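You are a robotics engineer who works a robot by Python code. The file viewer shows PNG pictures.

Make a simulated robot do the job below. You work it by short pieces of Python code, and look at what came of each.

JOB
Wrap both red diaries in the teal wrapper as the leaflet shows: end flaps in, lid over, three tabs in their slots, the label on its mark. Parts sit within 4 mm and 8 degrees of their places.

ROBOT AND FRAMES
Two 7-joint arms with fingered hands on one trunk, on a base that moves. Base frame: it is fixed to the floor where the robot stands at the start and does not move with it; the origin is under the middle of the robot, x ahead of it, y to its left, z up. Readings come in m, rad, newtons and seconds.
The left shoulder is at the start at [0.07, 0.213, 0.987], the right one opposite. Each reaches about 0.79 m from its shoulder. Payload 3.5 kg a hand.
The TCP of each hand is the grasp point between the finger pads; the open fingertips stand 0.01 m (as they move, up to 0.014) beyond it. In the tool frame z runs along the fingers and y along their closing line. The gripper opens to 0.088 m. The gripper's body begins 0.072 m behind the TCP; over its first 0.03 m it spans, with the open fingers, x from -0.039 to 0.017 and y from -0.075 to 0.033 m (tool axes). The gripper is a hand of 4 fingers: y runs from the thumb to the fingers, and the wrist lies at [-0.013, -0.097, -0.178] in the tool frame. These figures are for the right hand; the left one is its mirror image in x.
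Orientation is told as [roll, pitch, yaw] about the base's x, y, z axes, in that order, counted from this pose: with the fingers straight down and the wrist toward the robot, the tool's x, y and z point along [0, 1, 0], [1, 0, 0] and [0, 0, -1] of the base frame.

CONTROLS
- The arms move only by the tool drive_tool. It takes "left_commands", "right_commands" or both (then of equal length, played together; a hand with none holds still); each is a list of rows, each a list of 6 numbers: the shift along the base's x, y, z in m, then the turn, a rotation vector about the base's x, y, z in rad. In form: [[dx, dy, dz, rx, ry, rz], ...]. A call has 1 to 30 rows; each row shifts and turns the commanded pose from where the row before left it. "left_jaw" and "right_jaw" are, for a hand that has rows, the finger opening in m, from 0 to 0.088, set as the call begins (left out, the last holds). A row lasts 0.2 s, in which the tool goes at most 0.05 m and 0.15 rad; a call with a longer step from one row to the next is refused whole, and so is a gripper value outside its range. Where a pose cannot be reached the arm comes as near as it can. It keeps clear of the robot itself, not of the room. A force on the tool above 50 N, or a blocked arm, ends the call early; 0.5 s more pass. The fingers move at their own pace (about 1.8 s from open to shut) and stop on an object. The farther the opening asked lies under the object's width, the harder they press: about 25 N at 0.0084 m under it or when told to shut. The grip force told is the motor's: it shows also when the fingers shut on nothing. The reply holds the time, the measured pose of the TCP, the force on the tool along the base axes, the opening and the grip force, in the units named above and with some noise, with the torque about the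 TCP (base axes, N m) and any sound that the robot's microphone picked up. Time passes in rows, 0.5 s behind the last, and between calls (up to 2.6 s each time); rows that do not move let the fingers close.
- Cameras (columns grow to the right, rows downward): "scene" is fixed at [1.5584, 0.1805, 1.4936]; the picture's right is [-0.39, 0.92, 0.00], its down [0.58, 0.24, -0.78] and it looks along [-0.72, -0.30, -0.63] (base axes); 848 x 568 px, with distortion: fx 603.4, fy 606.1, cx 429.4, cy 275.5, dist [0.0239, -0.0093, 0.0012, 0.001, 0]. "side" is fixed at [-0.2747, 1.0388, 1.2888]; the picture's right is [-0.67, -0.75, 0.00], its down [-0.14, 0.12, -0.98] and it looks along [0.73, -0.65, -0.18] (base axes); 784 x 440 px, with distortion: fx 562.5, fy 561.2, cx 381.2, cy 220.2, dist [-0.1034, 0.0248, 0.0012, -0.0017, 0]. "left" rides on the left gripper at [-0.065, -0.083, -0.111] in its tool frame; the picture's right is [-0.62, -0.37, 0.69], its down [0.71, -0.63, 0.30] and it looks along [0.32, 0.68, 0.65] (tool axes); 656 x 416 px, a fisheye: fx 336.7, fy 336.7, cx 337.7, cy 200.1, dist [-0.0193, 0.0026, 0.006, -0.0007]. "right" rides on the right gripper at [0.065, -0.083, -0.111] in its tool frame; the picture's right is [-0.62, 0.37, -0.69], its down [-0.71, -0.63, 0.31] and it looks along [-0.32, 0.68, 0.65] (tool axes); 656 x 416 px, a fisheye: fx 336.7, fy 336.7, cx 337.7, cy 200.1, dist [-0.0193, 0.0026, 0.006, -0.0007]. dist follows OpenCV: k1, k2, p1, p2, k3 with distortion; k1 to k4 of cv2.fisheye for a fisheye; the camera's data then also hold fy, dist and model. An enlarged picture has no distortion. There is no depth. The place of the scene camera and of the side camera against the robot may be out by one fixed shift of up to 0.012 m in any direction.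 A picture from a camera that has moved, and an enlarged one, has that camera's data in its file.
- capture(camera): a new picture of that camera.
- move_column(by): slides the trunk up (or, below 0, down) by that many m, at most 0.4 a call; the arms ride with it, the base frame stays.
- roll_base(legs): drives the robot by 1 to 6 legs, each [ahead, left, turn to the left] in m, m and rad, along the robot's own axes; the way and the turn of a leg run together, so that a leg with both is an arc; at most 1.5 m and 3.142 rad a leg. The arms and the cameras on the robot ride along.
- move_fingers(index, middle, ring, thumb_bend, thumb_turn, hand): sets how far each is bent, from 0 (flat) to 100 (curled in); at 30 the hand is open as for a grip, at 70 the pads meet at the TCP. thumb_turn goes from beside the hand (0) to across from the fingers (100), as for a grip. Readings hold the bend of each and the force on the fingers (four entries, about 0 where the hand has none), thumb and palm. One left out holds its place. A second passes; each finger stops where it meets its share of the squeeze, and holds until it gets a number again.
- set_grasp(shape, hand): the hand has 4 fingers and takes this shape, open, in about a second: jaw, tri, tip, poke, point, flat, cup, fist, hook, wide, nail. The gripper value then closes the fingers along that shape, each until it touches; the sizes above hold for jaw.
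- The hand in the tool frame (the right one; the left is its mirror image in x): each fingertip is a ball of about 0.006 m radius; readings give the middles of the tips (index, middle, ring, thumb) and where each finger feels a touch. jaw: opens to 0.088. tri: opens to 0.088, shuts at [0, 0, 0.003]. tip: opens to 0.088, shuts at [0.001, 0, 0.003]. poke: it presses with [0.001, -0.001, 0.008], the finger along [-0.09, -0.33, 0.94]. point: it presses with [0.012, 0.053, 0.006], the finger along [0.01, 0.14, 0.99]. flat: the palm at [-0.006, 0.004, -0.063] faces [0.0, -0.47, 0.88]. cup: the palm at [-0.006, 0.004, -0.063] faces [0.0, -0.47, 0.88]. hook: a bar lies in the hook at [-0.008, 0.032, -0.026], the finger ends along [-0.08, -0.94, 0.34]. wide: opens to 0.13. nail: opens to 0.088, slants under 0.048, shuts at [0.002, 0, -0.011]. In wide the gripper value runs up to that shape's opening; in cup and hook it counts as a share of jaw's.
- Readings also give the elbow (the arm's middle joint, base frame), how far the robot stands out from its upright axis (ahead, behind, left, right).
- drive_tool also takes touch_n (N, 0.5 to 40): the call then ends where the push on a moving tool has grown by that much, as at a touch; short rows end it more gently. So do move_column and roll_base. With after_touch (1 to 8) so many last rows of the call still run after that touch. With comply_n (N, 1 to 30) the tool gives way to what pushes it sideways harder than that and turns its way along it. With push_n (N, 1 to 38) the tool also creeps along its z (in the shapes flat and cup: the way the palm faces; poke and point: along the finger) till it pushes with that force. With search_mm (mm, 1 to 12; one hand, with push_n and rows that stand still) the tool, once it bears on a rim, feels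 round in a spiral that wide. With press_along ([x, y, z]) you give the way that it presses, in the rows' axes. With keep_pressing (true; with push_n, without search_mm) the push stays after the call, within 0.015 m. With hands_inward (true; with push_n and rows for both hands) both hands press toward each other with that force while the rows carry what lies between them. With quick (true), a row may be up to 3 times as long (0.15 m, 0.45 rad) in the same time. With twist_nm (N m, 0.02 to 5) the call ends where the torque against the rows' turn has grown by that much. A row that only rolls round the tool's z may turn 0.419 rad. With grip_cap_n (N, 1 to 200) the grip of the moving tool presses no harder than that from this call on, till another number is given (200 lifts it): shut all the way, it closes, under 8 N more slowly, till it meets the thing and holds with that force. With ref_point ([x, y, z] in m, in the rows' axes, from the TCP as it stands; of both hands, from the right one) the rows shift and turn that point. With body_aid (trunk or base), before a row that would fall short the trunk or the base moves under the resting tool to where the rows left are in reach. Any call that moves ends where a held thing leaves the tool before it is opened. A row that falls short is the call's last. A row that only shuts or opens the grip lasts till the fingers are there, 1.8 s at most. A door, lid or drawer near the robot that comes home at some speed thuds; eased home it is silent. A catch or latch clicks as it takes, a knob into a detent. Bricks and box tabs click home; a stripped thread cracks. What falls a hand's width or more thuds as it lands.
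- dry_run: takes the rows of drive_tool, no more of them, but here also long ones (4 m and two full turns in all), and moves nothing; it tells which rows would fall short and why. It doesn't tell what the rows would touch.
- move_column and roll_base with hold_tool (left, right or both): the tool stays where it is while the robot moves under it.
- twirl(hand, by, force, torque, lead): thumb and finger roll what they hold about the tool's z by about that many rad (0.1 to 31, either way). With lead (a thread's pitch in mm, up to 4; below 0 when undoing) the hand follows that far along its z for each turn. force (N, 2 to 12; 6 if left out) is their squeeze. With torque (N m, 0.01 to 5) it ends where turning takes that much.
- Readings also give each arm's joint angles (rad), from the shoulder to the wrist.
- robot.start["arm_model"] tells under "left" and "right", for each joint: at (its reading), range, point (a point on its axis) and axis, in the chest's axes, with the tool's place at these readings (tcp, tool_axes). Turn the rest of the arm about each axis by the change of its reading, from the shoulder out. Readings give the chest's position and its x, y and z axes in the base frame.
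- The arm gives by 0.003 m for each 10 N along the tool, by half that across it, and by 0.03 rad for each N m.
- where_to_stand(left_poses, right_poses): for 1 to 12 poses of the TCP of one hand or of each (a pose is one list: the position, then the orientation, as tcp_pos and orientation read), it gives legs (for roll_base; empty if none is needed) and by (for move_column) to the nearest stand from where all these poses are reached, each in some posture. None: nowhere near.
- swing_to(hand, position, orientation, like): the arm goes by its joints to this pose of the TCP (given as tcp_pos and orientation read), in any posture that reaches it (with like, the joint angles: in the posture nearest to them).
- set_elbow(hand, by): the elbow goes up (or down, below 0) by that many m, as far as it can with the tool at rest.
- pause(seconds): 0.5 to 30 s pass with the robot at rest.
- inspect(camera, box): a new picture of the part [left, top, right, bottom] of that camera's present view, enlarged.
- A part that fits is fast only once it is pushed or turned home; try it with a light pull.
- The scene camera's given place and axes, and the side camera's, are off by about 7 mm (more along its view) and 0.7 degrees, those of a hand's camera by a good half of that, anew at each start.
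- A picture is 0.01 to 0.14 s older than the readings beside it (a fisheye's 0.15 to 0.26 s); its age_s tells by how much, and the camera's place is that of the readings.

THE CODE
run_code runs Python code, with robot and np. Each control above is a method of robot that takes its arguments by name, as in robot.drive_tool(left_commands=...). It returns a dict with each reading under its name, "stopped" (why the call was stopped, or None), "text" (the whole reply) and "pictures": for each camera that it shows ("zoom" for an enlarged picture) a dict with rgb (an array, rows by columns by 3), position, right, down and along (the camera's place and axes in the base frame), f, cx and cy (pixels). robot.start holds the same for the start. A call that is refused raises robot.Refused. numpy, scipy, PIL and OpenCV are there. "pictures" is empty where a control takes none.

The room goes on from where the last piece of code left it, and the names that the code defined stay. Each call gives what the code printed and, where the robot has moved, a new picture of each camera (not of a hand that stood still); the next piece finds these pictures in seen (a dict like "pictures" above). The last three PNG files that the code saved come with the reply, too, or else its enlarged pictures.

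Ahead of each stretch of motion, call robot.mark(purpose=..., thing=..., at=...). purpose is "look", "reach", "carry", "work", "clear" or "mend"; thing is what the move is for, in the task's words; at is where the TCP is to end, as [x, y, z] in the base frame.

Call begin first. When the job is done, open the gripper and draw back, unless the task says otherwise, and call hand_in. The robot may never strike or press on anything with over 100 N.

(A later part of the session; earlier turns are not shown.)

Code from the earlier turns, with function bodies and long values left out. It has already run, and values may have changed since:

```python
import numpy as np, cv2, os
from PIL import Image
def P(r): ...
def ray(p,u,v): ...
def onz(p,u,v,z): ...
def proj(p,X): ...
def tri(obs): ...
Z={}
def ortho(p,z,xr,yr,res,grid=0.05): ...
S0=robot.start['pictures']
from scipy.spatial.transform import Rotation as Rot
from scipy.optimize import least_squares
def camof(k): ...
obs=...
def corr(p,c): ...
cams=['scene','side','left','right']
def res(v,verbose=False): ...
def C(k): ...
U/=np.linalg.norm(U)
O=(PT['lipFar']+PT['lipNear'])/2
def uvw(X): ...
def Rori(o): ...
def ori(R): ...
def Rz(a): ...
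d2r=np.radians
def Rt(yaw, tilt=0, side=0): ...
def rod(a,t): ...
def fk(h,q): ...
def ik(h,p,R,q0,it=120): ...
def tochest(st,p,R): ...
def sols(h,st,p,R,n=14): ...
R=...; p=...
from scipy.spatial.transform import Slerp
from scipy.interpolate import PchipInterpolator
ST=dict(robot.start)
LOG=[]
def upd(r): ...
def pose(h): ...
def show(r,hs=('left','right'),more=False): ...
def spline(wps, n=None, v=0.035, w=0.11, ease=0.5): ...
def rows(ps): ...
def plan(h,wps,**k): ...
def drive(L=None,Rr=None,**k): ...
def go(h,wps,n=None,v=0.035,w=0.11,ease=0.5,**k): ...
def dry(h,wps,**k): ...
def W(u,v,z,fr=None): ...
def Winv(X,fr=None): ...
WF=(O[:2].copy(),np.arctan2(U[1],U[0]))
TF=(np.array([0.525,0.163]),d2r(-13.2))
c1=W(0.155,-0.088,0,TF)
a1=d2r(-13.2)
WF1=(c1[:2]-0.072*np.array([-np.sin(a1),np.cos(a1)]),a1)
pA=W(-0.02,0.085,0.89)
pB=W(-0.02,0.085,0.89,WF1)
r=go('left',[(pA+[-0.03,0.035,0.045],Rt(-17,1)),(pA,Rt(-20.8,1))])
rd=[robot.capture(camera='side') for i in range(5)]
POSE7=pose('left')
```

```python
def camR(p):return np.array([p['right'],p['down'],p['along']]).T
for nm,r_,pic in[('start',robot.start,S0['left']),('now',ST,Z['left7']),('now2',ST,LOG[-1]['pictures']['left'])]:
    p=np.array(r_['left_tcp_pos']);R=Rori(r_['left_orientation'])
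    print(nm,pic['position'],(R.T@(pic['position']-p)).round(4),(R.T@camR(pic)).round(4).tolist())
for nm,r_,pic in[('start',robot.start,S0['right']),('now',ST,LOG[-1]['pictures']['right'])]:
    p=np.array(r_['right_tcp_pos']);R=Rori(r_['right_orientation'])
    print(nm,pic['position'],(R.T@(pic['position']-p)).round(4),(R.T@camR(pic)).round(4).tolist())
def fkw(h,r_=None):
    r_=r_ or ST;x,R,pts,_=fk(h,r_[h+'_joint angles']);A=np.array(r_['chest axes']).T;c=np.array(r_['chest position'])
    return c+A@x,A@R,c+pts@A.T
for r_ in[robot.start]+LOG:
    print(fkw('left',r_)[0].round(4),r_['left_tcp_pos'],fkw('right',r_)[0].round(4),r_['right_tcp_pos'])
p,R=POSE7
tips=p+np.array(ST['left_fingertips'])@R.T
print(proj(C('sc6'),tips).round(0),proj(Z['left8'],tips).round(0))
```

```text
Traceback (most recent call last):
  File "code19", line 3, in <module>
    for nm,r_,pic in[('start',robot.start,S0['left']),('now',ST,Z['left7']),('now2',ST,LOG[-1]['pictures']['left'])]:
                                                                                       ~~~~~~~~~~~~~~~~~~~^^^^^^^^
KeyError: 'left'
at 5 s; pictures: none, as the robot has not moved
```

```python
for nm,r_,pic in[('start',robot.start,S0['left']),('now',ST,Z['left7']),('now2',ST,seen['left'])]:
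    p=np.array(r_['left_tcp_pos']);R=Rori(r_['left_orientation'])
    print(nm,pic['position'],(R.T@(pic['position']-p)).round(4),(R.T@camR(pic)).round(4).tolist())
for nm,r_,pic in[('start',robot.start,S0['right']),('now',ST,seen['right'])]:
    p=np.array(r_['right_tcp_pos']);R=Rori(r_['right_orientation'])
    print(nm,pic['position'],(R.T@(pic['position']-p)).round(4),(R.T@camR(pic)).round(4).tolist())
def fkw(h,r_=None):
    r_=r_ or ST;x,R,pts,_=fk(h,r_[h+'_joint angles']);A=np.array(r_['chest axes']).T;c=np.array(r_['chest position'])
    return c+A@x,A@R,c+pts@A.T
for r_ in[robot.start]+LOG:
    print(fkw('left',r_)[0].round(4),r_['left_tcp_pos'],fkw('right',r_)[0].round(4),r_['right_tcp_pos'])
p,R=POSE7
tips=p+np.array(ST['left_fingertips'])@R.T
print(proj(C('sc6'),tips).round(0),proj(Z['left8'],tips).round(0))
```

```text
start [0.4094 0.1679 1.1145] [-0.0653 -0.0857 -0.1103] [[-0.6189, 0.7146, 0.326], [-0.3672, -0.6301, 0.6841], [0.6944, 0.3036, 0.6524]]
now [ 0.5805 -0.0061  1.001 ] [-0.0662 -0.0844 -0.1126] [[-0.6214, 0.7136, 0.3237], [-0.3676, -0.6303, 0.6838], [0.6919, 0.3059, 0.6539]]
now2 [ 0.5805 -0.0061  1.001 ] [-0.0662 -0.0844 -0.1126] [[-0.6214, 0.7136, 0.3237], [-0.3676, -0.6303, 0.6838], [0.6919, 0.3059, 0.6539]]
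start [ 0.388 -0.191  1.223] [ 0.0658 -0.0834 -0.1111] [[-0.6219, -0.7135, -0.3227], [0.3697, -0.6309, 0.6823], [-0.6903, 0.3049, 0.6561]]
now [ 0.3883 -0.1907  1.2938] [ 0.0663 -0.0845 -0.1123] [[-0.6218, -0.7137, -0.3224], [0.3701, -0.6306, 0.6822], [-0.6902, 0.3048, 0.6562]]
[0.4922 0.234  1.0043] [0.4951, 0.2331, 1.0041] [ 0.4702 -0.2561  1.1118] [0.4713, -0.2569, 1.1119]
[0.492  0.2352 1.0745] [0.4942, 0.2319, 1.0731] [ 0.4705 -0.255   1.1822] [0.4737, -0.2566, 1.1807]
[0.6824 0.0247 0.8932] [0.685, 0.0253, 0.8902] [ 0.4693 -0.2566  1.1834] [0.4727, -0.2569, 1.1813]
[[272. 415.]
 [310. 437.]
 [352. 447.]
 [486. 278.]] [[208. 499.]
 [175. 541.]
 [129. 579.]
 [419. 940.]]
at 5 s; pictures: none, as the robot has not moved
```

```python
CAMS={'left':[],'right':[]}
def addcam(h,pic,r_):
    p=np.array(r_[h+'_tcp_pos']);R=Rori(r_[h+'_orientation']);CAMS[h].append((R.T@(pic['position']-p),R.T@camR(pic)))
addcam('left',S0['left'],robot.start);addcam('left',seen['left'],ST);addcam('right',S0['right'],robot.start);addcam('right',seen['right'],ST)
def mount(h):
    M=np.diag([-1,1,1.]);o='right' if h=='left' else 'left'
    Rs=[b for a,b in CAMS[h]]
    off=np.array([0.065 if h=='right' else -0.065,-0.083,-0.111])
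    return off,Rot.from_matrix(Rs).mean().as_matrix()
def toolfrom(h,pic):
    off,Rtc=mount(h);R=camR(pic)@Rtc.T;u,_,vt=np.linalg.svd(R);R=u@vt
    return pic['position']-R@off,R
def true(h):
    pic=robot.capture(camera=h)['pictures'][h];addcam(h,pic,ST);return toolfrom(h,pic)
print(toolfrom('left',seen['left'])[0],toolfrom('left',S0['left'])[0])
Z['right3']=P(robot.inspect(camera='right',box=[15,5,235,135]))
r=drive(L=[[0,0,-0.004,0,0,0]]*3+[[0,0,-0.002,0,0,0]]*8,touch_n=2.5);show(r,('left',),True)
print(true('left')[0])
```

```text
[0.68314675 0.02450246 0.89162845] [0.49238335 0.23301625 1.0035557 ]
t 7.9 stopped: stopped in row 10 (left hand): the force on the tool changed by as much as was asked; the commanded pose now lies on the row's line, as far along as the tool got
left p [0.6845, 0.0248, 0.8713] o [0.0, -1.2, -20.6] F [-0.1, -0.2, 0.3] w 0.0881 g 0.1 ff [0.0, 0.2, 0.1, 0.0, 0.2, 0.0]
   q [2.086, -0.276, -0.007, 1.026, -0.199, -0.36, 0.063] el [0.33, 0.1326, 1.1691] 
   tips [[-0.0046, 0.0494, 0.0023], [0.0088, 0.0496, 0.0031], [0.0225, 0.0495, -0.0003], [-0.0009, -0.0507, 0.0006]] [30.0, 30.0, 30.0, 30.0, 97.0]
  >> left_touch: [-, -, -, [0.0002, -0.0509, 0.007]]
  >> left joints allow a turn about the tool's z of: [0.698, -0.175]
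  >> stopped in row 10 (left hand): the force on the tool changed by as much as was asked; the commanded pose now lies on the row's line, as far along as the tool got
base [0.0021, -0.0001, -0.003] chest [0.0031, -0.0012, 1.056] [0.751, 0.265, 0.277, 0.432]
[0.68449758 0.02445783 0.8705917 ]
at 8 s; pictures: scene, left, side, 046_zoom.png
```

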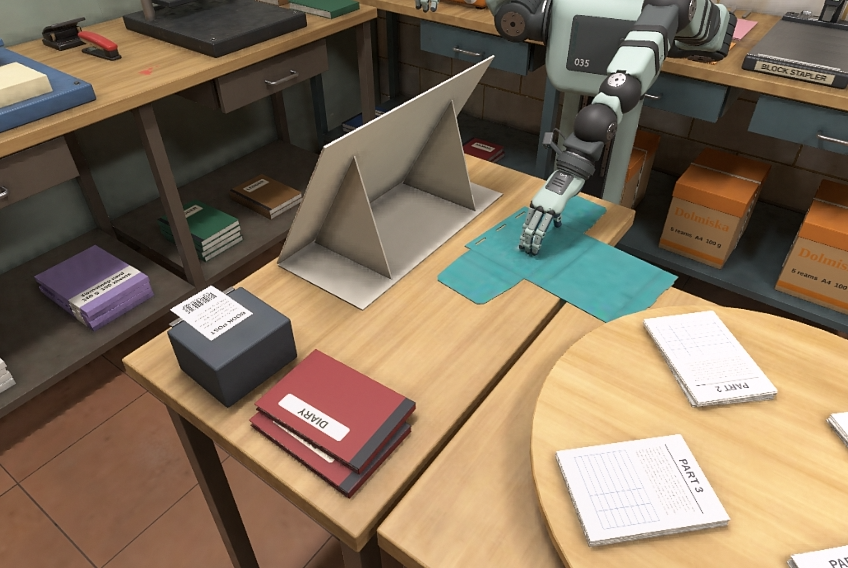

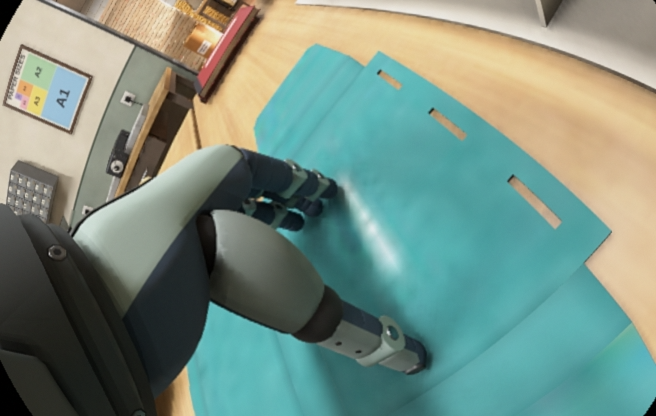

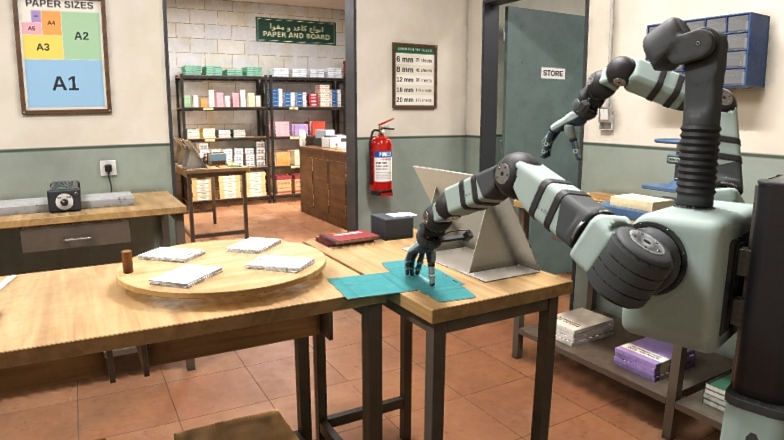

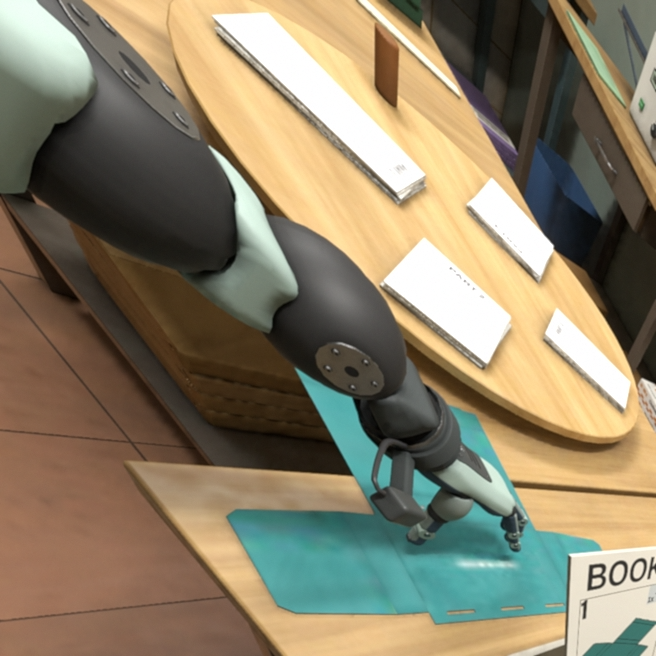

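```python
Z['left9']=P(robot.inspect(camera='left',box=[440,90,650,330]))
Z['left10']=P(robot.inspect(camera='left',box=[240,20,480,240]))
p,R=true('left');POSE9=(p,R)
uv_=Winv(p);tgt=W(uv_[0],uv_[1],p[2],WF1);print(uv_,tgt)
robot.mark(purpose='work',thing='teal wrapper',at=tgt.tolist())
rw=[[0]*6]*3+rows(spline([(p,R),(tgt,Rz(WF1[1]-WF[1])@R)],n=10))
r=drive(L=rw,push_n=4);show(r,('left',),True)
print(true('left')[0])
```

```text
[-0.0217  0.0869  0.8706] [0.63808562 0.06139221 0.8706106 ]
t 10.9 stopped: None
left p [0.6394, 0.0609, 0.8686] o [-0.1, -1.6, -13.2] F [1.3, -0.6, 3.9] w 0.0876 g 0.0 ff [0.1, 2.7, 0.1, 0.1, 1.2, 0.1]
   q [2.281, -0.284, 0.005, 1.417, -0.15, -0.155, 0.127] el [0.3058, 0.1293, 1.2209] 
   tips [[-0.0046, 0.0494, 0.0023], [0.0088, 0.0496, 0.0031], [0.0225, 0.0495, -0.0003], [-0.0001, -0.0507, 0.001]] [30.0, 30.0, 30.0, 30.0, 97.0]
  >> left_touch: [-, [0.0089, 0.0516, 0.0099], -, [0.0, -0.0514, 0.0068]]
  >> left joints allow a turn about the tool's z of: [1.222, 0.0]
base [0.0021, -0.0001, -0.003] chest [0.0029, -0.001, 1.0553] [0.704, 0.265, 0.278, 0.432]
[0.63861169 0.06069354 0.87088456]
at 11 s; pictures: scene, left, side, 050_zoom.png, 051_zoom.png
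```

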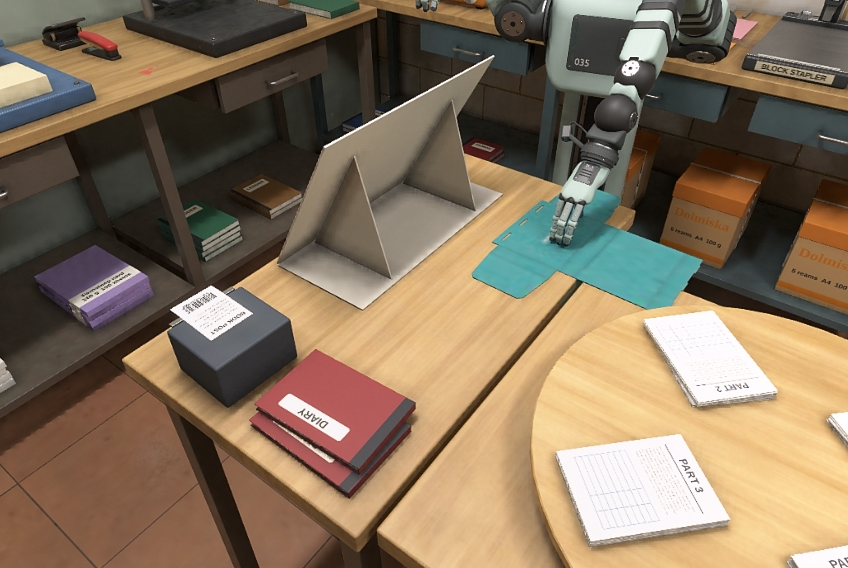

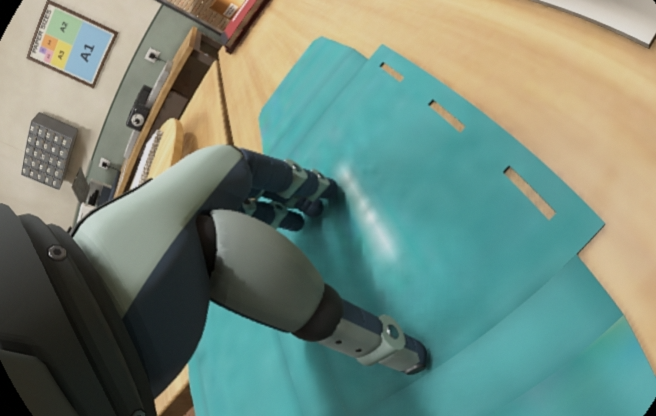

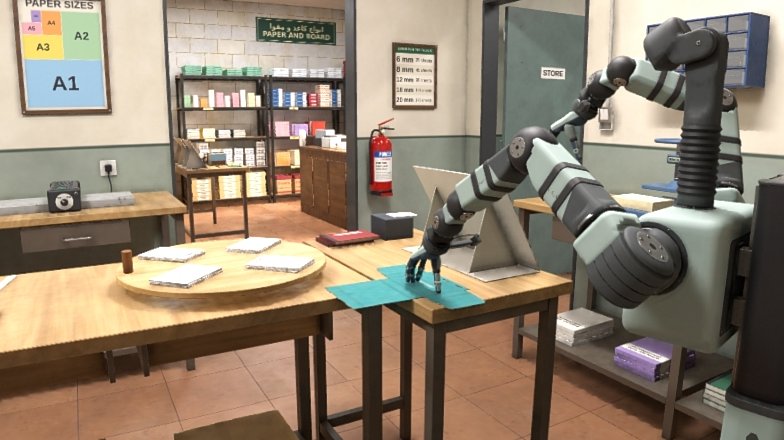

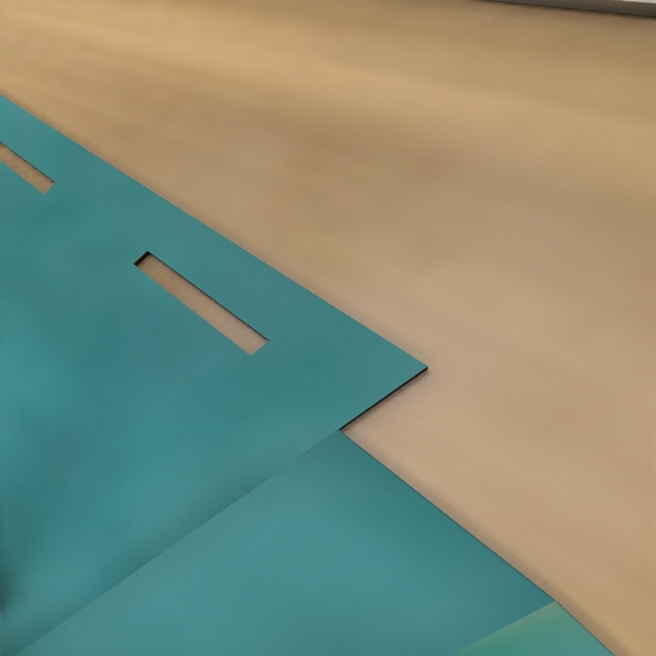

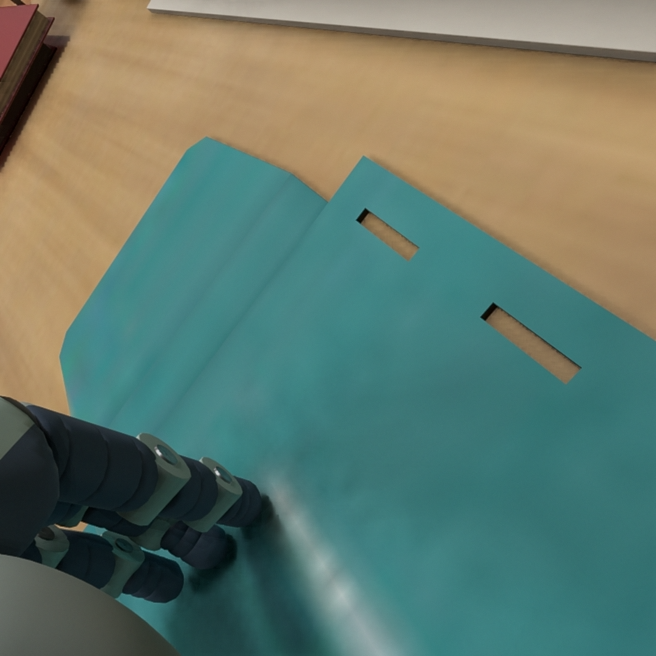

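```python
def corr(p,c,hand=None):
    if hand is None: hand=(np.linalg.norm(np.array(p['position'])-S0['scene']['position'])>0.01 and np.linalg.norm(np.array(p['position'])-S0['side']['position'])>0.01)
    q=dict(p);A=camR(p)
    if hand:
        q['position']=np.array(p['position'])+A@c[:3];A=A@Rot.from_rotvec(c[3:]).as_matrix()
    else:
        q['position']=np.array(p['position'])+c[:3];A=Rot.from_rotvec(c[3:]).as_matrix()@A
    q['right'],q['down'],q['along']=A.T
    return q
obs['lipNear'].update({'left7':(421.5,378.5),'left9':(427.5,367.5),'right3':(436,624)})
obs['lipFar'].update({'left8':(398,175.5),'left10':(364.5,155.5)})
obs['ff1'].update({'left8':(227,144),'left10':(206,137)})
obs['ff2'].update({'left8':(207,155),'left10':(187,150)})
obs['ff3'].update({'left8':(79,339),'left10':(65,334)})
obs['ff4'].update({'left8':(74.5,363),'left10':(60,357)})
obs['nf1'].update({'right3':(296,613)});obs['nf2'].update({'right3':(277,605)});obs['nf3'].update({'right3':(226,517),'sc6':(757,227)});obs['nf4'].update({'right3':(236,509),'sc6':(768,250)})
obs['standFar'].update({'left8':(158,1),'left10':(148,8)})
obs['d1a'].update({'left8':(56,9),'left10':(55,19)})
obs['lis1a']={'left3':(264,164),'left7':(160.5,278),'left9':(134,263),'sc6':(219,291)}
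obs['lis1a'].pop('sc6')
obs['lis1d']={'left3':(305,193),'left7':(269,364),'left9':(251,356)}
obs['lis1c']={'left3':(315,185),'left7':(284,351),'left9':(269.5,341)}
obs['lis3b']={'left3':(141,69),'left8':(401,228.5),'left10':(365,207.5),'sc3':(272,115)}
obs['lis2b']={'left3':(200,109),'left8':(536.5,331.5),'left10':(493,302),'sc3':(398,34),'left7':(23,154.5)}
obs['liwN']={'left3':(329,213),'left7':(344.5,431),'left9':(339,429.5)}
obs['liwN1']={'left3':(374,246),'left7':(526,575.5),'left9':(554,600.5)}
obs['liwF']={'sc3':(246,147),'left8':(361,219),'left10':(327.5,202)}
obs['liwF1']={'sc3':(188,186),'left8':(321,186),'left10':(292,173)}
names=list(obs);flat=[n for n in names if n[:2] in('li','nf','ff','ba')]
X0=np.array([tri([(Z[c],*uv) for c,uv in obs[n].items()])[0] for n in names])
tipsT=np.array(robot.start['left_fingertips'])
p7,R7=toolfrom('left',Z['left8']);tw=p7+tipsT@R7.T
KN=[('left8',tw[0],(218,494),2.5),('left8',tw[1],(183,540),2.5),('left8',tw[2],(136,575),2.5),('sc6',tw[0],(263,402),2.5),('sc6',tw[1],(304,428),2.5),('sc6',tw[2],(347,438),2.5),('sc6',tw[3],(480,268),2.5)]
def res(v,verbose=False):
    Cc={c:v[6*i:6*i+6] for i,c in enumerate(cams)};X=v[24:].reshape(-1,3);r=[];cz={}
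    def cp(k):
        if k not in cz:cz[k]=corr(Z[k],Cc[camof(k)],camof(k) in('left','right'))
        return cz[k]
    for n,x in zip(names,X):
        for k,uv in obs[n].items():
            e=(proj(cp(k),x)[0]-uv);r+=list(e/1.2)
            if verbose and np.abs(e).max()>2.5:print('  big',n,k,e.round(1))
    for k,x,uv,s_ in KN:
        e=proj(cp(k),x)[0]-uv;r+=list(e/s_)
        if verbose:print('  tip',k,e.round(1))
    for c in cams:
        s=1 if c in('scene','side') else 0.5
        r+=list(Cc[c][:3]/(0.006*s))+list(Cc[c][3:]/(0.008*s))
    zs=np.array([X[names.index(n),2] for n in flat]);r+=list((zs-zs.mean())/0.0004)+[(zs.mean()-0.8622)/0.0006]
    return np.array(r)
s=least_squares(res,np.r_[np.zeros(24),X0.ravel()],loss='soft_l1',x_scale=0.001)
res(s.x,True)
CC={c:s.x[6*i:6*i+6] for i,c in enumerate(cams)}
for c in cams:print(c,CC[c].round(4))
PT={n:x for n,x in zip(names,s.x[24:].reshape(-1,3))}
U=(PT['lipFar']-PT['lipNear']+PT['lidFar']-PT['lidNear']);U[2]=0;U/=np.linalg.norm(U);V=np.array([-U[1],U[0],0]);O=(PT['lipFar']+PT['lipNear'])/2
print(np.degrees(np.arctan2(U[1],U[0])),O)
for n in names:print(n,PT[n].round(4),uvw(PT[n]))
```

```text
big nf4 side2 [-2.6  0.7]
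  big d1a sc2 [ 1.6 11.4]
  big d1a side3 [ 0.2 17.8]
  big liwF1 left8 [1.  2.6]
  tip left8 [-2.8  1.6]
  tip left8 [-0.3 -1.6]
  tip left8 [1.6 1.2]
  tip sc6 [2.9 1.6]
  tip sc6 [-0.2 -2.7]
  tip sc6 [-1.4 -3.1]
  tip sc6 [-1.2  0.1]
scene [ 0.0111  0.0057 -0.0049 -0.0024  0.0009  0.0039]
side [-0.0069 -0.0032 -0.0011  0.0051  0.0009 -0.0035]
left [ 0.0001  0.0012 -0.0018  0.0043 -0.0088  0.0065]
right [-0.0013 -0.0007 -0.002   0.0037 -0.0004 -0.0029]
-20.735490442315303 [ 0.67397211 -0.06260275  0.86271789]
lipNear [ 0.5918 -0.0314  0.8627] [-8.790e-02  1.000e-04  8.627e-01]
lipFar [ 0.7562 -0.0938  0.8627] [ 8.790e-02 -1.000e-04  8.627e-01]
lidNear [0.702  0.2586 0.863 ] [-0.0875  0.3103  0.863 ]
lidFar [0.8664 0.1965 0.8629] [0.0882 0.3104 0.8629]
nf1 [0.5124 0.0227 0.8625] [-0.1814  0.0226  0.8625]
nf2 [0.5077 0.0328 0.8628] [-0.1893  0.0303  0.8628]
nf3 [0.5369 0.1106 0.8632] [-0.1895  0.1135  0.8632]
nf4 [0.5471 0.1156 0.8628] [-0.1818  0.1217  0.8628]
ff1 [ 0.8512 -0.1058  0.863 ] [0.181  0.0224 0.863 ]
ff2 [ 0.8622 -0.1013  0.8629] [0.1898 0.0304 0.8629]
ff3 [ 0.8919 -0.0223  0.8629] [0.1895 0.1148 0.8629]
ff4 [ 0.8871 -0.0126  0.8626] [0.1816 0.1222 0.8626]
backNear [0.637  0.0909 0.8628] [-0.0889  0.1304  0.8628]
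backFar [0.803  0.0281 0.8627] [0.0886 0.1305 0.8627]
standNear [ 0.5671 -0.0833  0.8646] [-0.0927 -0.0572  0.8646]
standFar [ 0.9739 -0.1805  0.8642] [ 0.3223 -0.004   0.8642]
d1a [ 1.0907 -0.1898  0.8744] [0.4348 0.0286 0.8744]
d1b [ 1.1216 -0.0242  0.8835] [0.405  0.1944 0.8835]
d1c [ 1.2345 -0.0449  0.8849] [0.518  0.215  0.8849]
d1d [ 1.203  -0.2112  0.8833] [0.5474 0.0484 0.8833]
d0b [ 1.1486 -0.0187  0.872 ] [0.4283 0.2091 0.872 ]
d0c [ 1.2591 -0.0455  0.8727] [0.5412 0.2231 0.8727]
labB [ 1.1712 -0.2887  0.9365] [ 0.5451 -0.0354  0.9365]
labC [ 1.0816 -0.3604  0.9358] [ 0.4867 -0.1342  0.9358]
labD [ 1.1443 -0.3795  0.9361] [ 0.5521 -0.1298  0.9361]
lis1a [ 0.6376 -0.0345  0.863 ] [-0.044   0.0135  0.863 ]
lis1d [ 0.6115 -0.0244  0.863 ] [-0.072   0.0136  0.863 ]
lis1c [ 0.6103 -0.0278  0.8629] [-0.0719  0.01    0.8629]
lis3b [ 0.7446 -0.0785  0.8631] [0.0716 0.0101 0.8631]
lis2b [ 0.6905 -0.0581  0.863 ] [0.0139 0.0101 0.863 ]
liwN [ 0.5968 -0.0181  0.8629] [-0.0879  0.0143  0.8629]
liwN1 [ 0.5721 -0.0086  0.8629] [-0.1144  0.0144  0.8629]
liwF [ 0.7617 -0.0804  0.8629] [0.0883 0.0144 0.8629]
liwF1 [ 0.7856 -0.0894  0.863 ] [0.1139 0.0145 0.863 ]
at 11 s; pictures: none, as the robot has not moved
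```

```python
obs['d1a'].pop('left8');obs['d1a'].pop('left10')
s=least_squares(res,s.x,loss='soft_l1',x_scale=0.001)
res(s.x,True)
CC={c:s.x[6*i:6*i+6] for i,c in enumerate(cams)}
for c in cams:print(c,CC[c].round(4))
PT={n:x for n,x in zip(names,s.x[24:].reshape(-1,3))}
for n in names:
    if n[0]=='d' or n[:3] in('lab','lip'):print(n,PT[n].round(4))
ZB=0.8627
def zoom(cam,pts,pad=0.15,minw=40):
    pic=robot.capture(camera=cam)['pictures'][cam];uv=proj(corr(pic,CC[cam]),pts)
    lo,hi=uv.min(0),uv.max(0);c=(lo+hi)/2;h=np.maximum((hi-lo)/2*(1+pad),minw/2);Hh,Ww=pic['rgb'].shape[:2]
    box=[int(max(0,c[0]-h[0])),int(max(0,c[1]-h[1])),int(min(Ww,c[0]+h[0])),int(min(Hh,c[1]+h[1]))]
    return corr(P(robot.inspect(camera=cam,box=box)),CC[cam])
from scipy.ndimage import map_coordinates
def teal(im):im=im.astype(float);return np.clip((im[...,1]+im[...,2])/2-im[...,0],0,None)
def red(im):im=im.astype(float);return np.clip(im[...,0]-2*im[...,1]+im[...,2]*1.0,0,None)
def edgepts(pic,A,B,inside,feat,rng_=12,step=0.006,minc=25):
    # returns subpixel image points where the colour falls off, going outward across segment A-B
    F=feat(pic['rgb']);n=max(2,int(np.linalg.norm(B-A)/step));out=[]
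    a,b=proj(pic,[A,B]);t=(b-a)/np.linalg.norm(b-a);nr=np.array([-t[1],t[0]])
    if nr@(proj(pic,(A+B)/2+inside*0.003)[0]-proj(pic,(A+B)/2)[0])>0:nr=-nr
    ss=np.arange(-rng_,rng_+.01,0.5)
    for f in np.linspace(0.12,0.88,n):
        X=A+(B-A)*f
        if (X-pic['position'])@pic['along']<0.02:continue
        c=proj(pic,X)[0];q=c+ss[:,None]*nr
        if q.min()<2 or q[:,0].max()>F.shape[1]-3 or q[:,1].max()>F.shape[0]-3:continue
        pr=np.mean([map_coordinates(F,(q+k*t)[:,::-1].T,order=1) for k in(-1.5,0,1.5)],0)
        hi=np.median(pr[:5]);lo=pr[5:].min()
        if hi-lo<minc or hi<minc:continue
        th=(hi+lo)/2;i=np.argmax(pr<th)
        if i<2:continue
        s0=ss[i-1]+0.5*(pr[i-1]-th)/(pr[i-1]-pr[i]);out.append(c+s0*nr)
    return out
def fitplanar(pics,segs,fr,z,feat,rngs=(25,10,6),draw=None):
    # segs: ((u0,v0),(u1,v1)) counter-clockwise (inside on the left)
    x=np.r_[fr[0],fr[1]]
    for rg in rngs:
        f=(x[:2],x[2]);D=[];IP=[]
        for pi,pic in enumerate(pics):
            for si,(a,b) in enumerate(segs):
                A,B=W(*a,z,f),W(*b,z,f);t=(B-A)/np.linalg.norm(B-A)
                for q in edgepts(pic,A,B,np.array([-t[1],t[0],0]),feat,rg):D.append((si,onz(pic,*q,z)));IP.append((pi,q))
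        def rs(y):
            o=[]
            for si,X in D:
                a,b=np.array(segs[si]);t=(b-a)/np.linalg.norm(b-a);d=X[:2]-y[:2];c,s_=np.cos(y[2]),np.sin(y[2]);l=np.array([d[0]*c+d[1]*s_,-d[0]*s_+d[1]*c])-a
                o.append(t[0]*l[1]-t[1]*l[0])
            return np.array(o)
        x=least_squares(rs,x,loss='cauchy',f_scale=0.0006,x_scale=[1,1,10]).x
    e=rs(x);si=np.array([d[0] for d in D])
    print('fit',x[:2].round(4),round(np.degrees(x[2]),2),'n',len(e),'med',round(1000*np.median(np.abs(e)),2),'per edge',{int(k):(int((si==k).sum()),round(float(1000*np.median(e[si==k])),1)) for k in np.unique(si)})
    if draw:
        im=pics[0]['rgb'].copy()
        for a,b in segs:
            q=proj(pics[0],[W(*a,z,(x[:2],x[2])),W(*b,z,(x[:2],x[2]))]);cv2.line(im,tuple((q[0]*16).astype(int)),tuple((q[1]*16).astype(int)),(255,255,0),1,cv2.LINE_AA,4)
        Image.fromarray(im).save(draw)
    return (x[:2].copy(),x[2])
half=[(0.088,0),(0.088,0.0143),(0.1143,0.0144),(0.1812,0.0224),(0.1895,0.0304),(0.1895,0.1141),(0.1815,0.122),(0.1143,0.1303),(0.088,0.1304),(0.0878,0.3103)]
OUT=half+[(-a,b) for a,b in half[::-1]]
WSEG=[(OUT[i],OUT[(i+1)%len(OUT)]) for i in range(len(OUT))]
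WSEG=[s_ for s_ in WSEG if np.hypot(*np.subtract(*s_))>0.013 and not(s_[0][1]>0.3 and s_[1][1]>0.3)]
zs=zoom('scene',[W(*q,ZB,WF1) for q in OUT])
WFs=fitplanar([zs],WSEG,WF1,ZB,teal,draw='f1.png')
zl=[corr(P(robot.inspect(camera='left',box=b)),CC['left']) for b in([440,90,650,330],[240,20,480,240])]
WFl=fitplanar(zl,WSEG,WFs,ZB,teal)
print(WF1)
```

```text
big nf4 side2 [-2.8  0.5]
  big liwF1 left8 [1.  2.5]
  tip left8 [-2.8  1.7]
  tip left8 [-0.4 -1.5]
  tip left8 [1.5 1.2]
  tip sc6 [2.8 1.8]
  tip sc6 [-0.3 -2.5]
  tip sc6 [-1.5 -2.8]
  tip sc6 [-1. -0.]
scene [ 0.0098  0.0059 -0.0039 -0.002  -0.0005  0.0044]
side [-0.0068 -0.0045 -0.0033  0.0039  0.0004 -0.0029]
left [-0.0002  0.0009 -0.0017  0.0031 -0.0072  0.006 ]
right [-0.0011 -0.0007 -0.002   0.0046  0.     -0.0041]
lipNear [ 0.5919 -0.0316  0.8627]
lipFar [ 0.7561 -0.0937  0.8627]
d1a [ 1.0906 -0.1893  0.8847]
d1b [ 1.1212 -0.024   0.8837]
d1c [ 1.2341 -0.0447  0.8851]
d1d [ 1.2028 -0.2109  0.8837]
d0b [ 1.1482 -0.0185  0.8722]
d0c [ 1.2586 -0.0453  0.873 ]
labB [ 1.1711 -0.2884  0.9369]
labC [ 1.0818 -0.3599  0.9364]
labD [ 1.1445 -0.3788  0.9368]
fit [ 0.6411 -0.0303] -15.26 n 162 med 0.2 per edge {0: (2, -0.2), 1: (4, 0.6), 2: (11, 0.3), 3: (13, 0.2), 4: (11, 0.3), 5: (4, 0.4), 6: (29, -0.1), 7: (29, 0.1), 8: (4, 1.0), 9: (11, 1.1), 10: (8, -0.4), 11: (1, -0.2), 12: (4, 0.3), 13: (2, 1.2), 14: (29, 0.1)}
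fit [ 0.6418 -0.0306] -15.16 n 84 med 0.07 per edge {0: (2, -0.3), 1: (4, 0.3), 2: (11, 0.1), 3: (13, 0.1), 4: (10, 0.3), 11: (1, 0.1), 12: (4, 0.1), 13: (1, 0.6), 14: (38, -0.0)}
(array([ 0.63936859, -0.02816701]), np.float64(-0.2303834612632515))
at 11 s; pictures: f1.png
```

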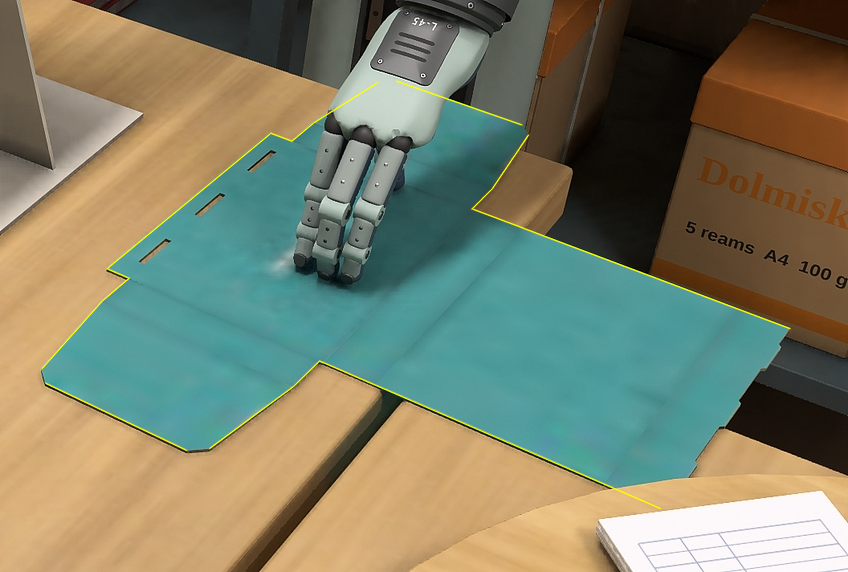

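```python
WF=(np.array([0.6415,-0.0305]),d2r(-15.2))
from matplotlib.path import Path
```

```text
Traceback (most recent call last):
  File "code25", line 3, in <module>
    from matplotlib.path import Path
ModuleNotFoundError: No module named 'matplotlib'
at 11 s; pictures: none, as the robot has not moved
```

```python
WF=(np.array([0.6415,-0.0305]),d2r(-15.2))
BP=np.array([(0.26,0.07),(0.192,0.183),(0.0,0.277),(-0.15,0.277),(-0.265,0.15)]);BP=np.vstack([BP,BP[::-1]*[1,-1]])
OB=[W(a,b,0,TF)[:2] for a,b in[(0.015,-0.018),(0.06,-0.018),(0.015,-0.06)]+[(0.02,b) for b in np.arange(-0.42,-0.05,0.02)]+[(0.19,b) for b in np.arange(0.03,1.2,0.01)]]
def clear(st):
    Rb=Rz(d2r(st[2]))[:2,:2];cnt=((BP@Rb.T+st[:2])*1000).astype(np.float32)
    return min(-cv2.pointPolygonTest(cnt,(float(o[0]*1000),float(o[1]*1000)),True) for o in OB)/1000
wr=np.array([1.183,-0.114])-0.097*np.array([0.971,-0.24])+0.013*np.array([0.24,0.971])
for th in(-80,-90,-100,-110,-120):
    best=None
    for x in np.arange(0.40,0.53,0.005):
        for y in np.arange(0.34,0.50,0.005):
            st=np.array([x,y,th]);sh=st[:2]+Rz(d2r(th))[:2,:2]@[0.0677,0.2135];d=np.linalg.norm(wr-sh)
            if (best is None or d<best[0]) and clear(st)>=0.025:best=(d,st,sh)
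    print(th,round(best[0],3),best[1],best[2].round(3))
print('table2 edge',[Winv(onz(corr(S0['scene'],CC['scene']),*uv,0.861),TF) for uv in[(700,300),(377,533),(635,211),(358,545)]],Winv(onz(C('side4'),0,265,0.861),TF))
print([Winv(onz(C('left6'),*uv,0),TF) for uv in[(340,172),(351,168),(282,136),(290,131)]],[Winv(onz(C('left6'),*uv,z),TF) for uv,z in[((145,192),0.12),((255,130),0.12),((145,192),0.2),((255,130),0.2)]])
```

```text
-80 0.607 [  0.49    0.425 -80.   ] [0.712 0.395]
-90 0.594 [  0.48   0.43 -90.  ] [0.694 0.362]
-100 0.582 [   0.47     0.425 -100.   ] [0.669 0.321]
-110 0.585 [   0.45     0.415 -110.   ] [0.627 0.278]
-120 0.6 [   0.435    0.41  -120.   ] [0.586 0.245]
table2 edge [array([0.1842, 0.1791, 0.861 ]), array([0.7741, 0.0157, 0.861 ]), array([-6.00e-04,  1.40e-03,  8.61e-01]), array([0.7961, 0.0079, 0.861 ])] [0.1726 0.8427 0.861 ]
[array([ 0.0187, -0.0191,  0.    ]), array([ 0.0184, -0.0485,  0.    ]), array([0.186 , 0.0506, 0.    ]), array([0.1896, 0.0206, 0.    ])] [array([0.1876, 0.5984, 0.12  ]), array([0.2088, 0.0989, 0.12  ]), array([0.1632, 0.5486, 0.2   ]), array([0.1828, 0.0892, 0.2   ])]
at 11 s; pictures: none, as the robot has not moved
```

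```python
def arcleg(a,b):
    dth=(b[2]-a[2]+np.pi)%(2*np.pi)-np.pi;d=Rz(-a[2])[:2,:2]@(np.array(b[:2])-a[:2])
    k=1 if abs(dth)<1e-6 else (dth/2)/np.sin(dth/2)
    v=k*Rz(-dth/2)[:2,:2]@d;return [float(v[0]),float(v[1]),float(dth)]
def arcpath(a,leg,n=30):
    out=[]
    for f in np.linspace(0,1,n):
        th=leg[2]*f;k=1 if abs(th)<1e-6 else np.sin(th/2)/(th/2)
        out.append(np.r_[np.array(a[:2])+Rz(a[2]+th/2)[:2,:2]@(np.array(leg[:2])*f*k),a[2]+th])
    return np.array(out)
b0=np.array(ST['robot x, y, heading']);b1=np.array([0.462,0.424,d2r(-103)])
leg=arcleg(b0,b1);print(leg,[round(clear(np.r_[s_[:2],np.degrees(s_[2])]),3) for s_ in arcpath(b0,leg,12)])
p,R=true('left')
wp=[(p+[0,0.003,0.035],R),([0.55,0.25,1.0],Rt(20)),([0.31,0.52,1.03],Rt(90))]
dry('left',wp)
```

```text
[-0.053433222830330314, 0.7161789719979108, -1.7946891295541596] [0.223, 0.242, 0.243, 0.23, 0.215, 0.196, 0.171, 0.145, 0.116, 0.088, 0.059, 0.032]
every row is in reach
left fingertips at the last pose, as now bent (base frame): [[0.313, 0.57, 1.027], [0.299, 0.571, 1.026], [0.285, 0.571, 1.029], [0.308, 0.47, 1.029]]
at 11 s; pictures: scene, side
```

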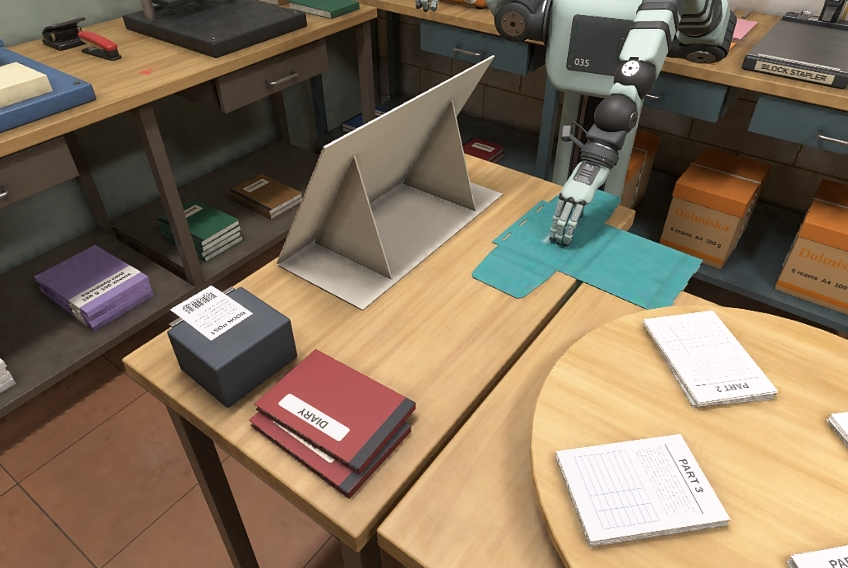

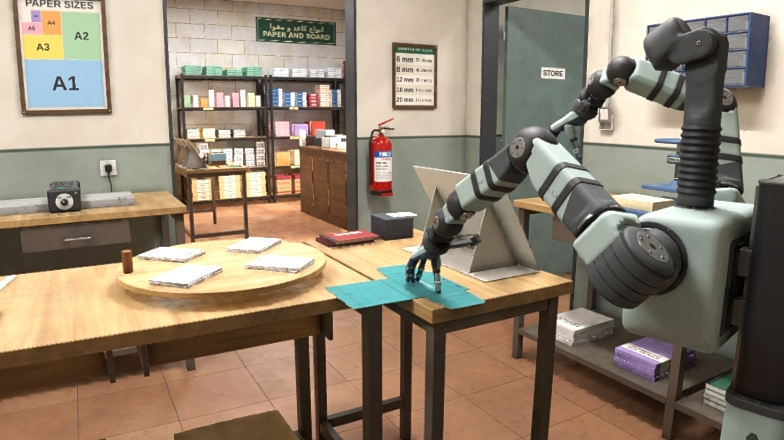

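```python
sd=corr(seen['side'],CC['side'])
for uv in[(622,325),(700,352),(640,215),(738,300)]:
    o,d=ray(sd,*uv);print(uv,(o+d*(0.10-o[1])/d[1]).round(3))
robot.mark(purpose='clear',thing='teal wrapper',at=[0.31,0.52,1.03])
r=go('left',wp);show(r,('left',),True)
```

```text
(622, 325) [0.121 0.1   0.92 ]
(700, 352) [-0.015  0.1    0.911]
(640, 215) [0.106 0.1   1.121]
(738, 300) [-0.06  0.1   1.01]
t 16.6 stopped: None
left p [0.3076, 0.5211, 1.0313] o [0.3, 0.5, 89.9] F [0.8, 0.4, -0.7] w 0.0881 g 0.0 ff [0.0, 0.0, 0.1, 0.1, 0.1, 0.0]
   q [2.854, -0.164, -0.935, 2.098, 0.106, -0.508, 0.672] el [0.1728, 0.1883, 1.3348] 
   tips [[-0.0046, 0.0494, 0.0023], [0.0083, 0.0496, 0.0042], [0.0225, 0.0495, -0.0003], [-0.0001, -0.0507, 0.001]] [30.0, 30.0, 30.0, 29.0, 97.0]
  >> left joints allow a turn about the tool's z of: [2.269, -3.491]
base [0.0021, -0.0001, -0.003] chest [0.002, 0.0001, 1.0563] [0.537, 0.265, 0.584, 0.43]
at 17 s; pictures: scene, left, side
```

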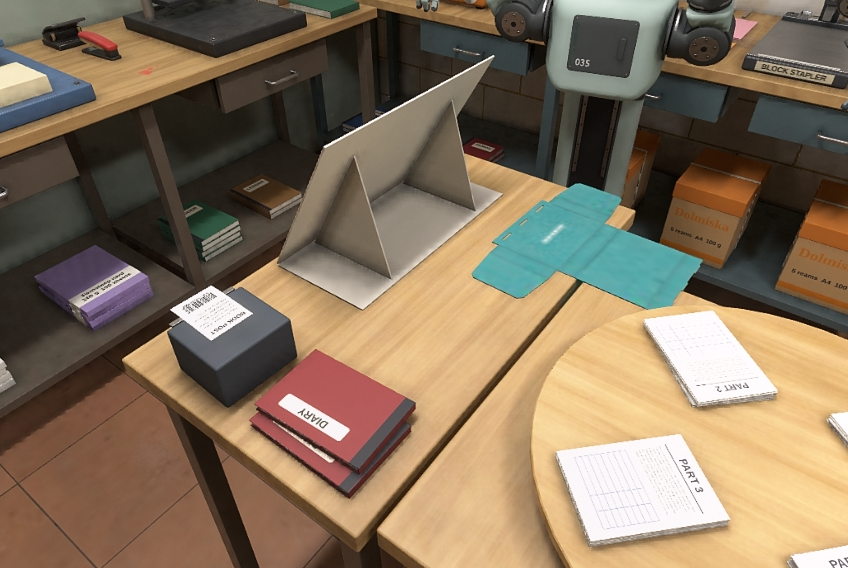

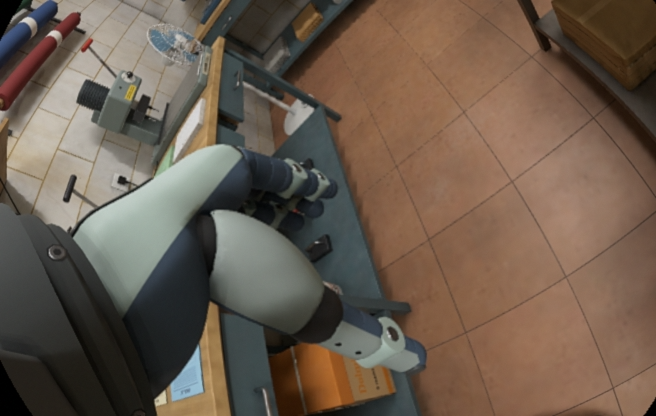

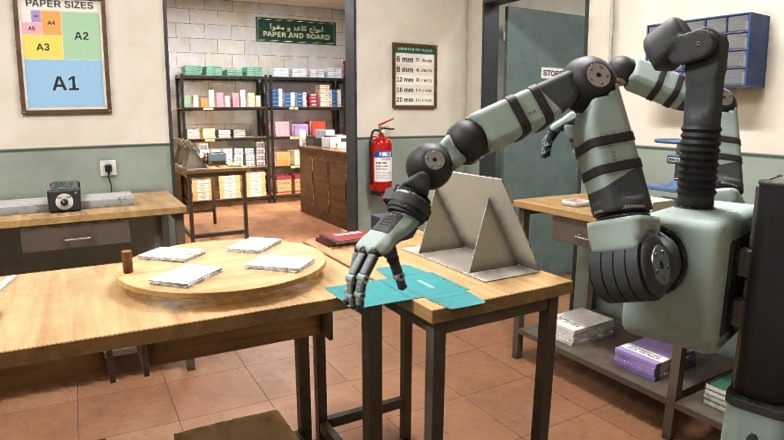

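```python
lc=corr(seen['left'],CC['left'])
for uv in[(408,308),(338,116),(547,48)]:print(uv,onz(lc,*uv,0).round(3))
for uv in[(222,40),(218,200),(222,400)]:print('top',uv,onz(lc,*uv,0.88).round(3))
print(arcpath(b0,leg,7).round(2))
```

```text
(408, 308) [-0.184  0.93   0.   ]
(338, 116) [0.085 2.11  0.   ]
(547, 48) [0.997 1.261 0.   ]
top (222, 40) [0.159 1.855 0.88 ]
top (218, 200) [-0.001  0.99   0.88 ]
top (222, 400) [-0.132  0.616  0.88 ]
[[ 0.   -0.   -0.  ]
 [ 0.01  0.12 -0.3 ]
 [ 0.06  0.23 -0.6 ]
 [ 0.13  0.32 -0.9 ]
 [ 0.23  0.39 -1.2 ]
 [ 0.34  0.42 -1.5 ]
 [ 0.46  0.42 -1.8 ]]
at 17 s; pictures: none, as the robot has not moved
```

```python
OB+=[np.array([-0.15+0.23*(y-0.93),y]) for y in np.arange(-1.0,1.2,0.02)]
bm=np.array([0.13,0.23,d2r(-35)])
legs=[arcleg(b0,bm),arcleg(bm,b1)]
print(legs)
for a,l in zip([b0,bm],legs):print([round(clear(np.r_[s_[:2],np.degrees(s_[2])]),3) for s_ in arcpath(a,l,9)])
robot.mark(purpose='reach',thing='red diary',at=[0.90,0.0,1.03])
r=upd(robot.roll_base(legs=legs));show(r,more=True)
```

```text
[[0.053216606921374164, 0.2620046249779278, -0.6078652381980154], [-0.0659387978654606, 0.40269335713289794, -1.1868238913561442]]
[0.065, 0.073, 0.086, 0.1, 0.098, 0.099, 0.105, 0.114, 0.128]
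[0.128, 0.14, 0.128, 0.114, 0.098, 0.082, 0.065, 0.049, 0.032]
t 22.0 stopped: None
left p [0.902, 0.0165, 1.0284] o [0.0, 0.5, -12.3] F [0.6, -0.5, -0.2] w 0.0881 g 0.0 ff [0.0, 0.0, 0.1, 0.0, 0.0, 0.0]
   q [2.857, -0.161, -0.935, 2.098, 0.103, -0.504, 0.674] el [0.6093, 0.2203, 1.3322] 
   tips [[-0.0046, 0.0494, 0.0023], [0.0083, 0.0496, 0.0042], [0.0225, 0.0495, -0.0003], [-0.0001, -0.0507, 0.001]] [30.0, 30.0, 30.0, 29.0, 97.0]
right p [0.1056, 0.02, 1.1836] o [0.0, 0.1, -102.2] F [0.3, -0.3, -1.1] w 0.0877 g 0.1 ff [0.1, 0.0, 0.0, 0.1, 0.0, 0.0]
   q [2.967, 0.559, 0.761, 1.548, 1.234, -0.625, -0.731] el [0.0853, 0.3687, 1.3085] 
   tips [[0.0048, 0.0487, 0.0024], [-0.0091, 0.0501, 0.0032], [-0.0221, 0.0499, 0.0001], [-0.0003, -0.05, 0.0014]] [30.0, 30.0, 30.0, 30.0, 97.0]
  >> cut short: leg 2
base [0.4566, 0.4274, -1.783] chest [0.4569, 0.4251, 1.0567] [0.536, 0.265, 0.585, 0.43]
at 22 s; pictures: scene, right, left, side
```

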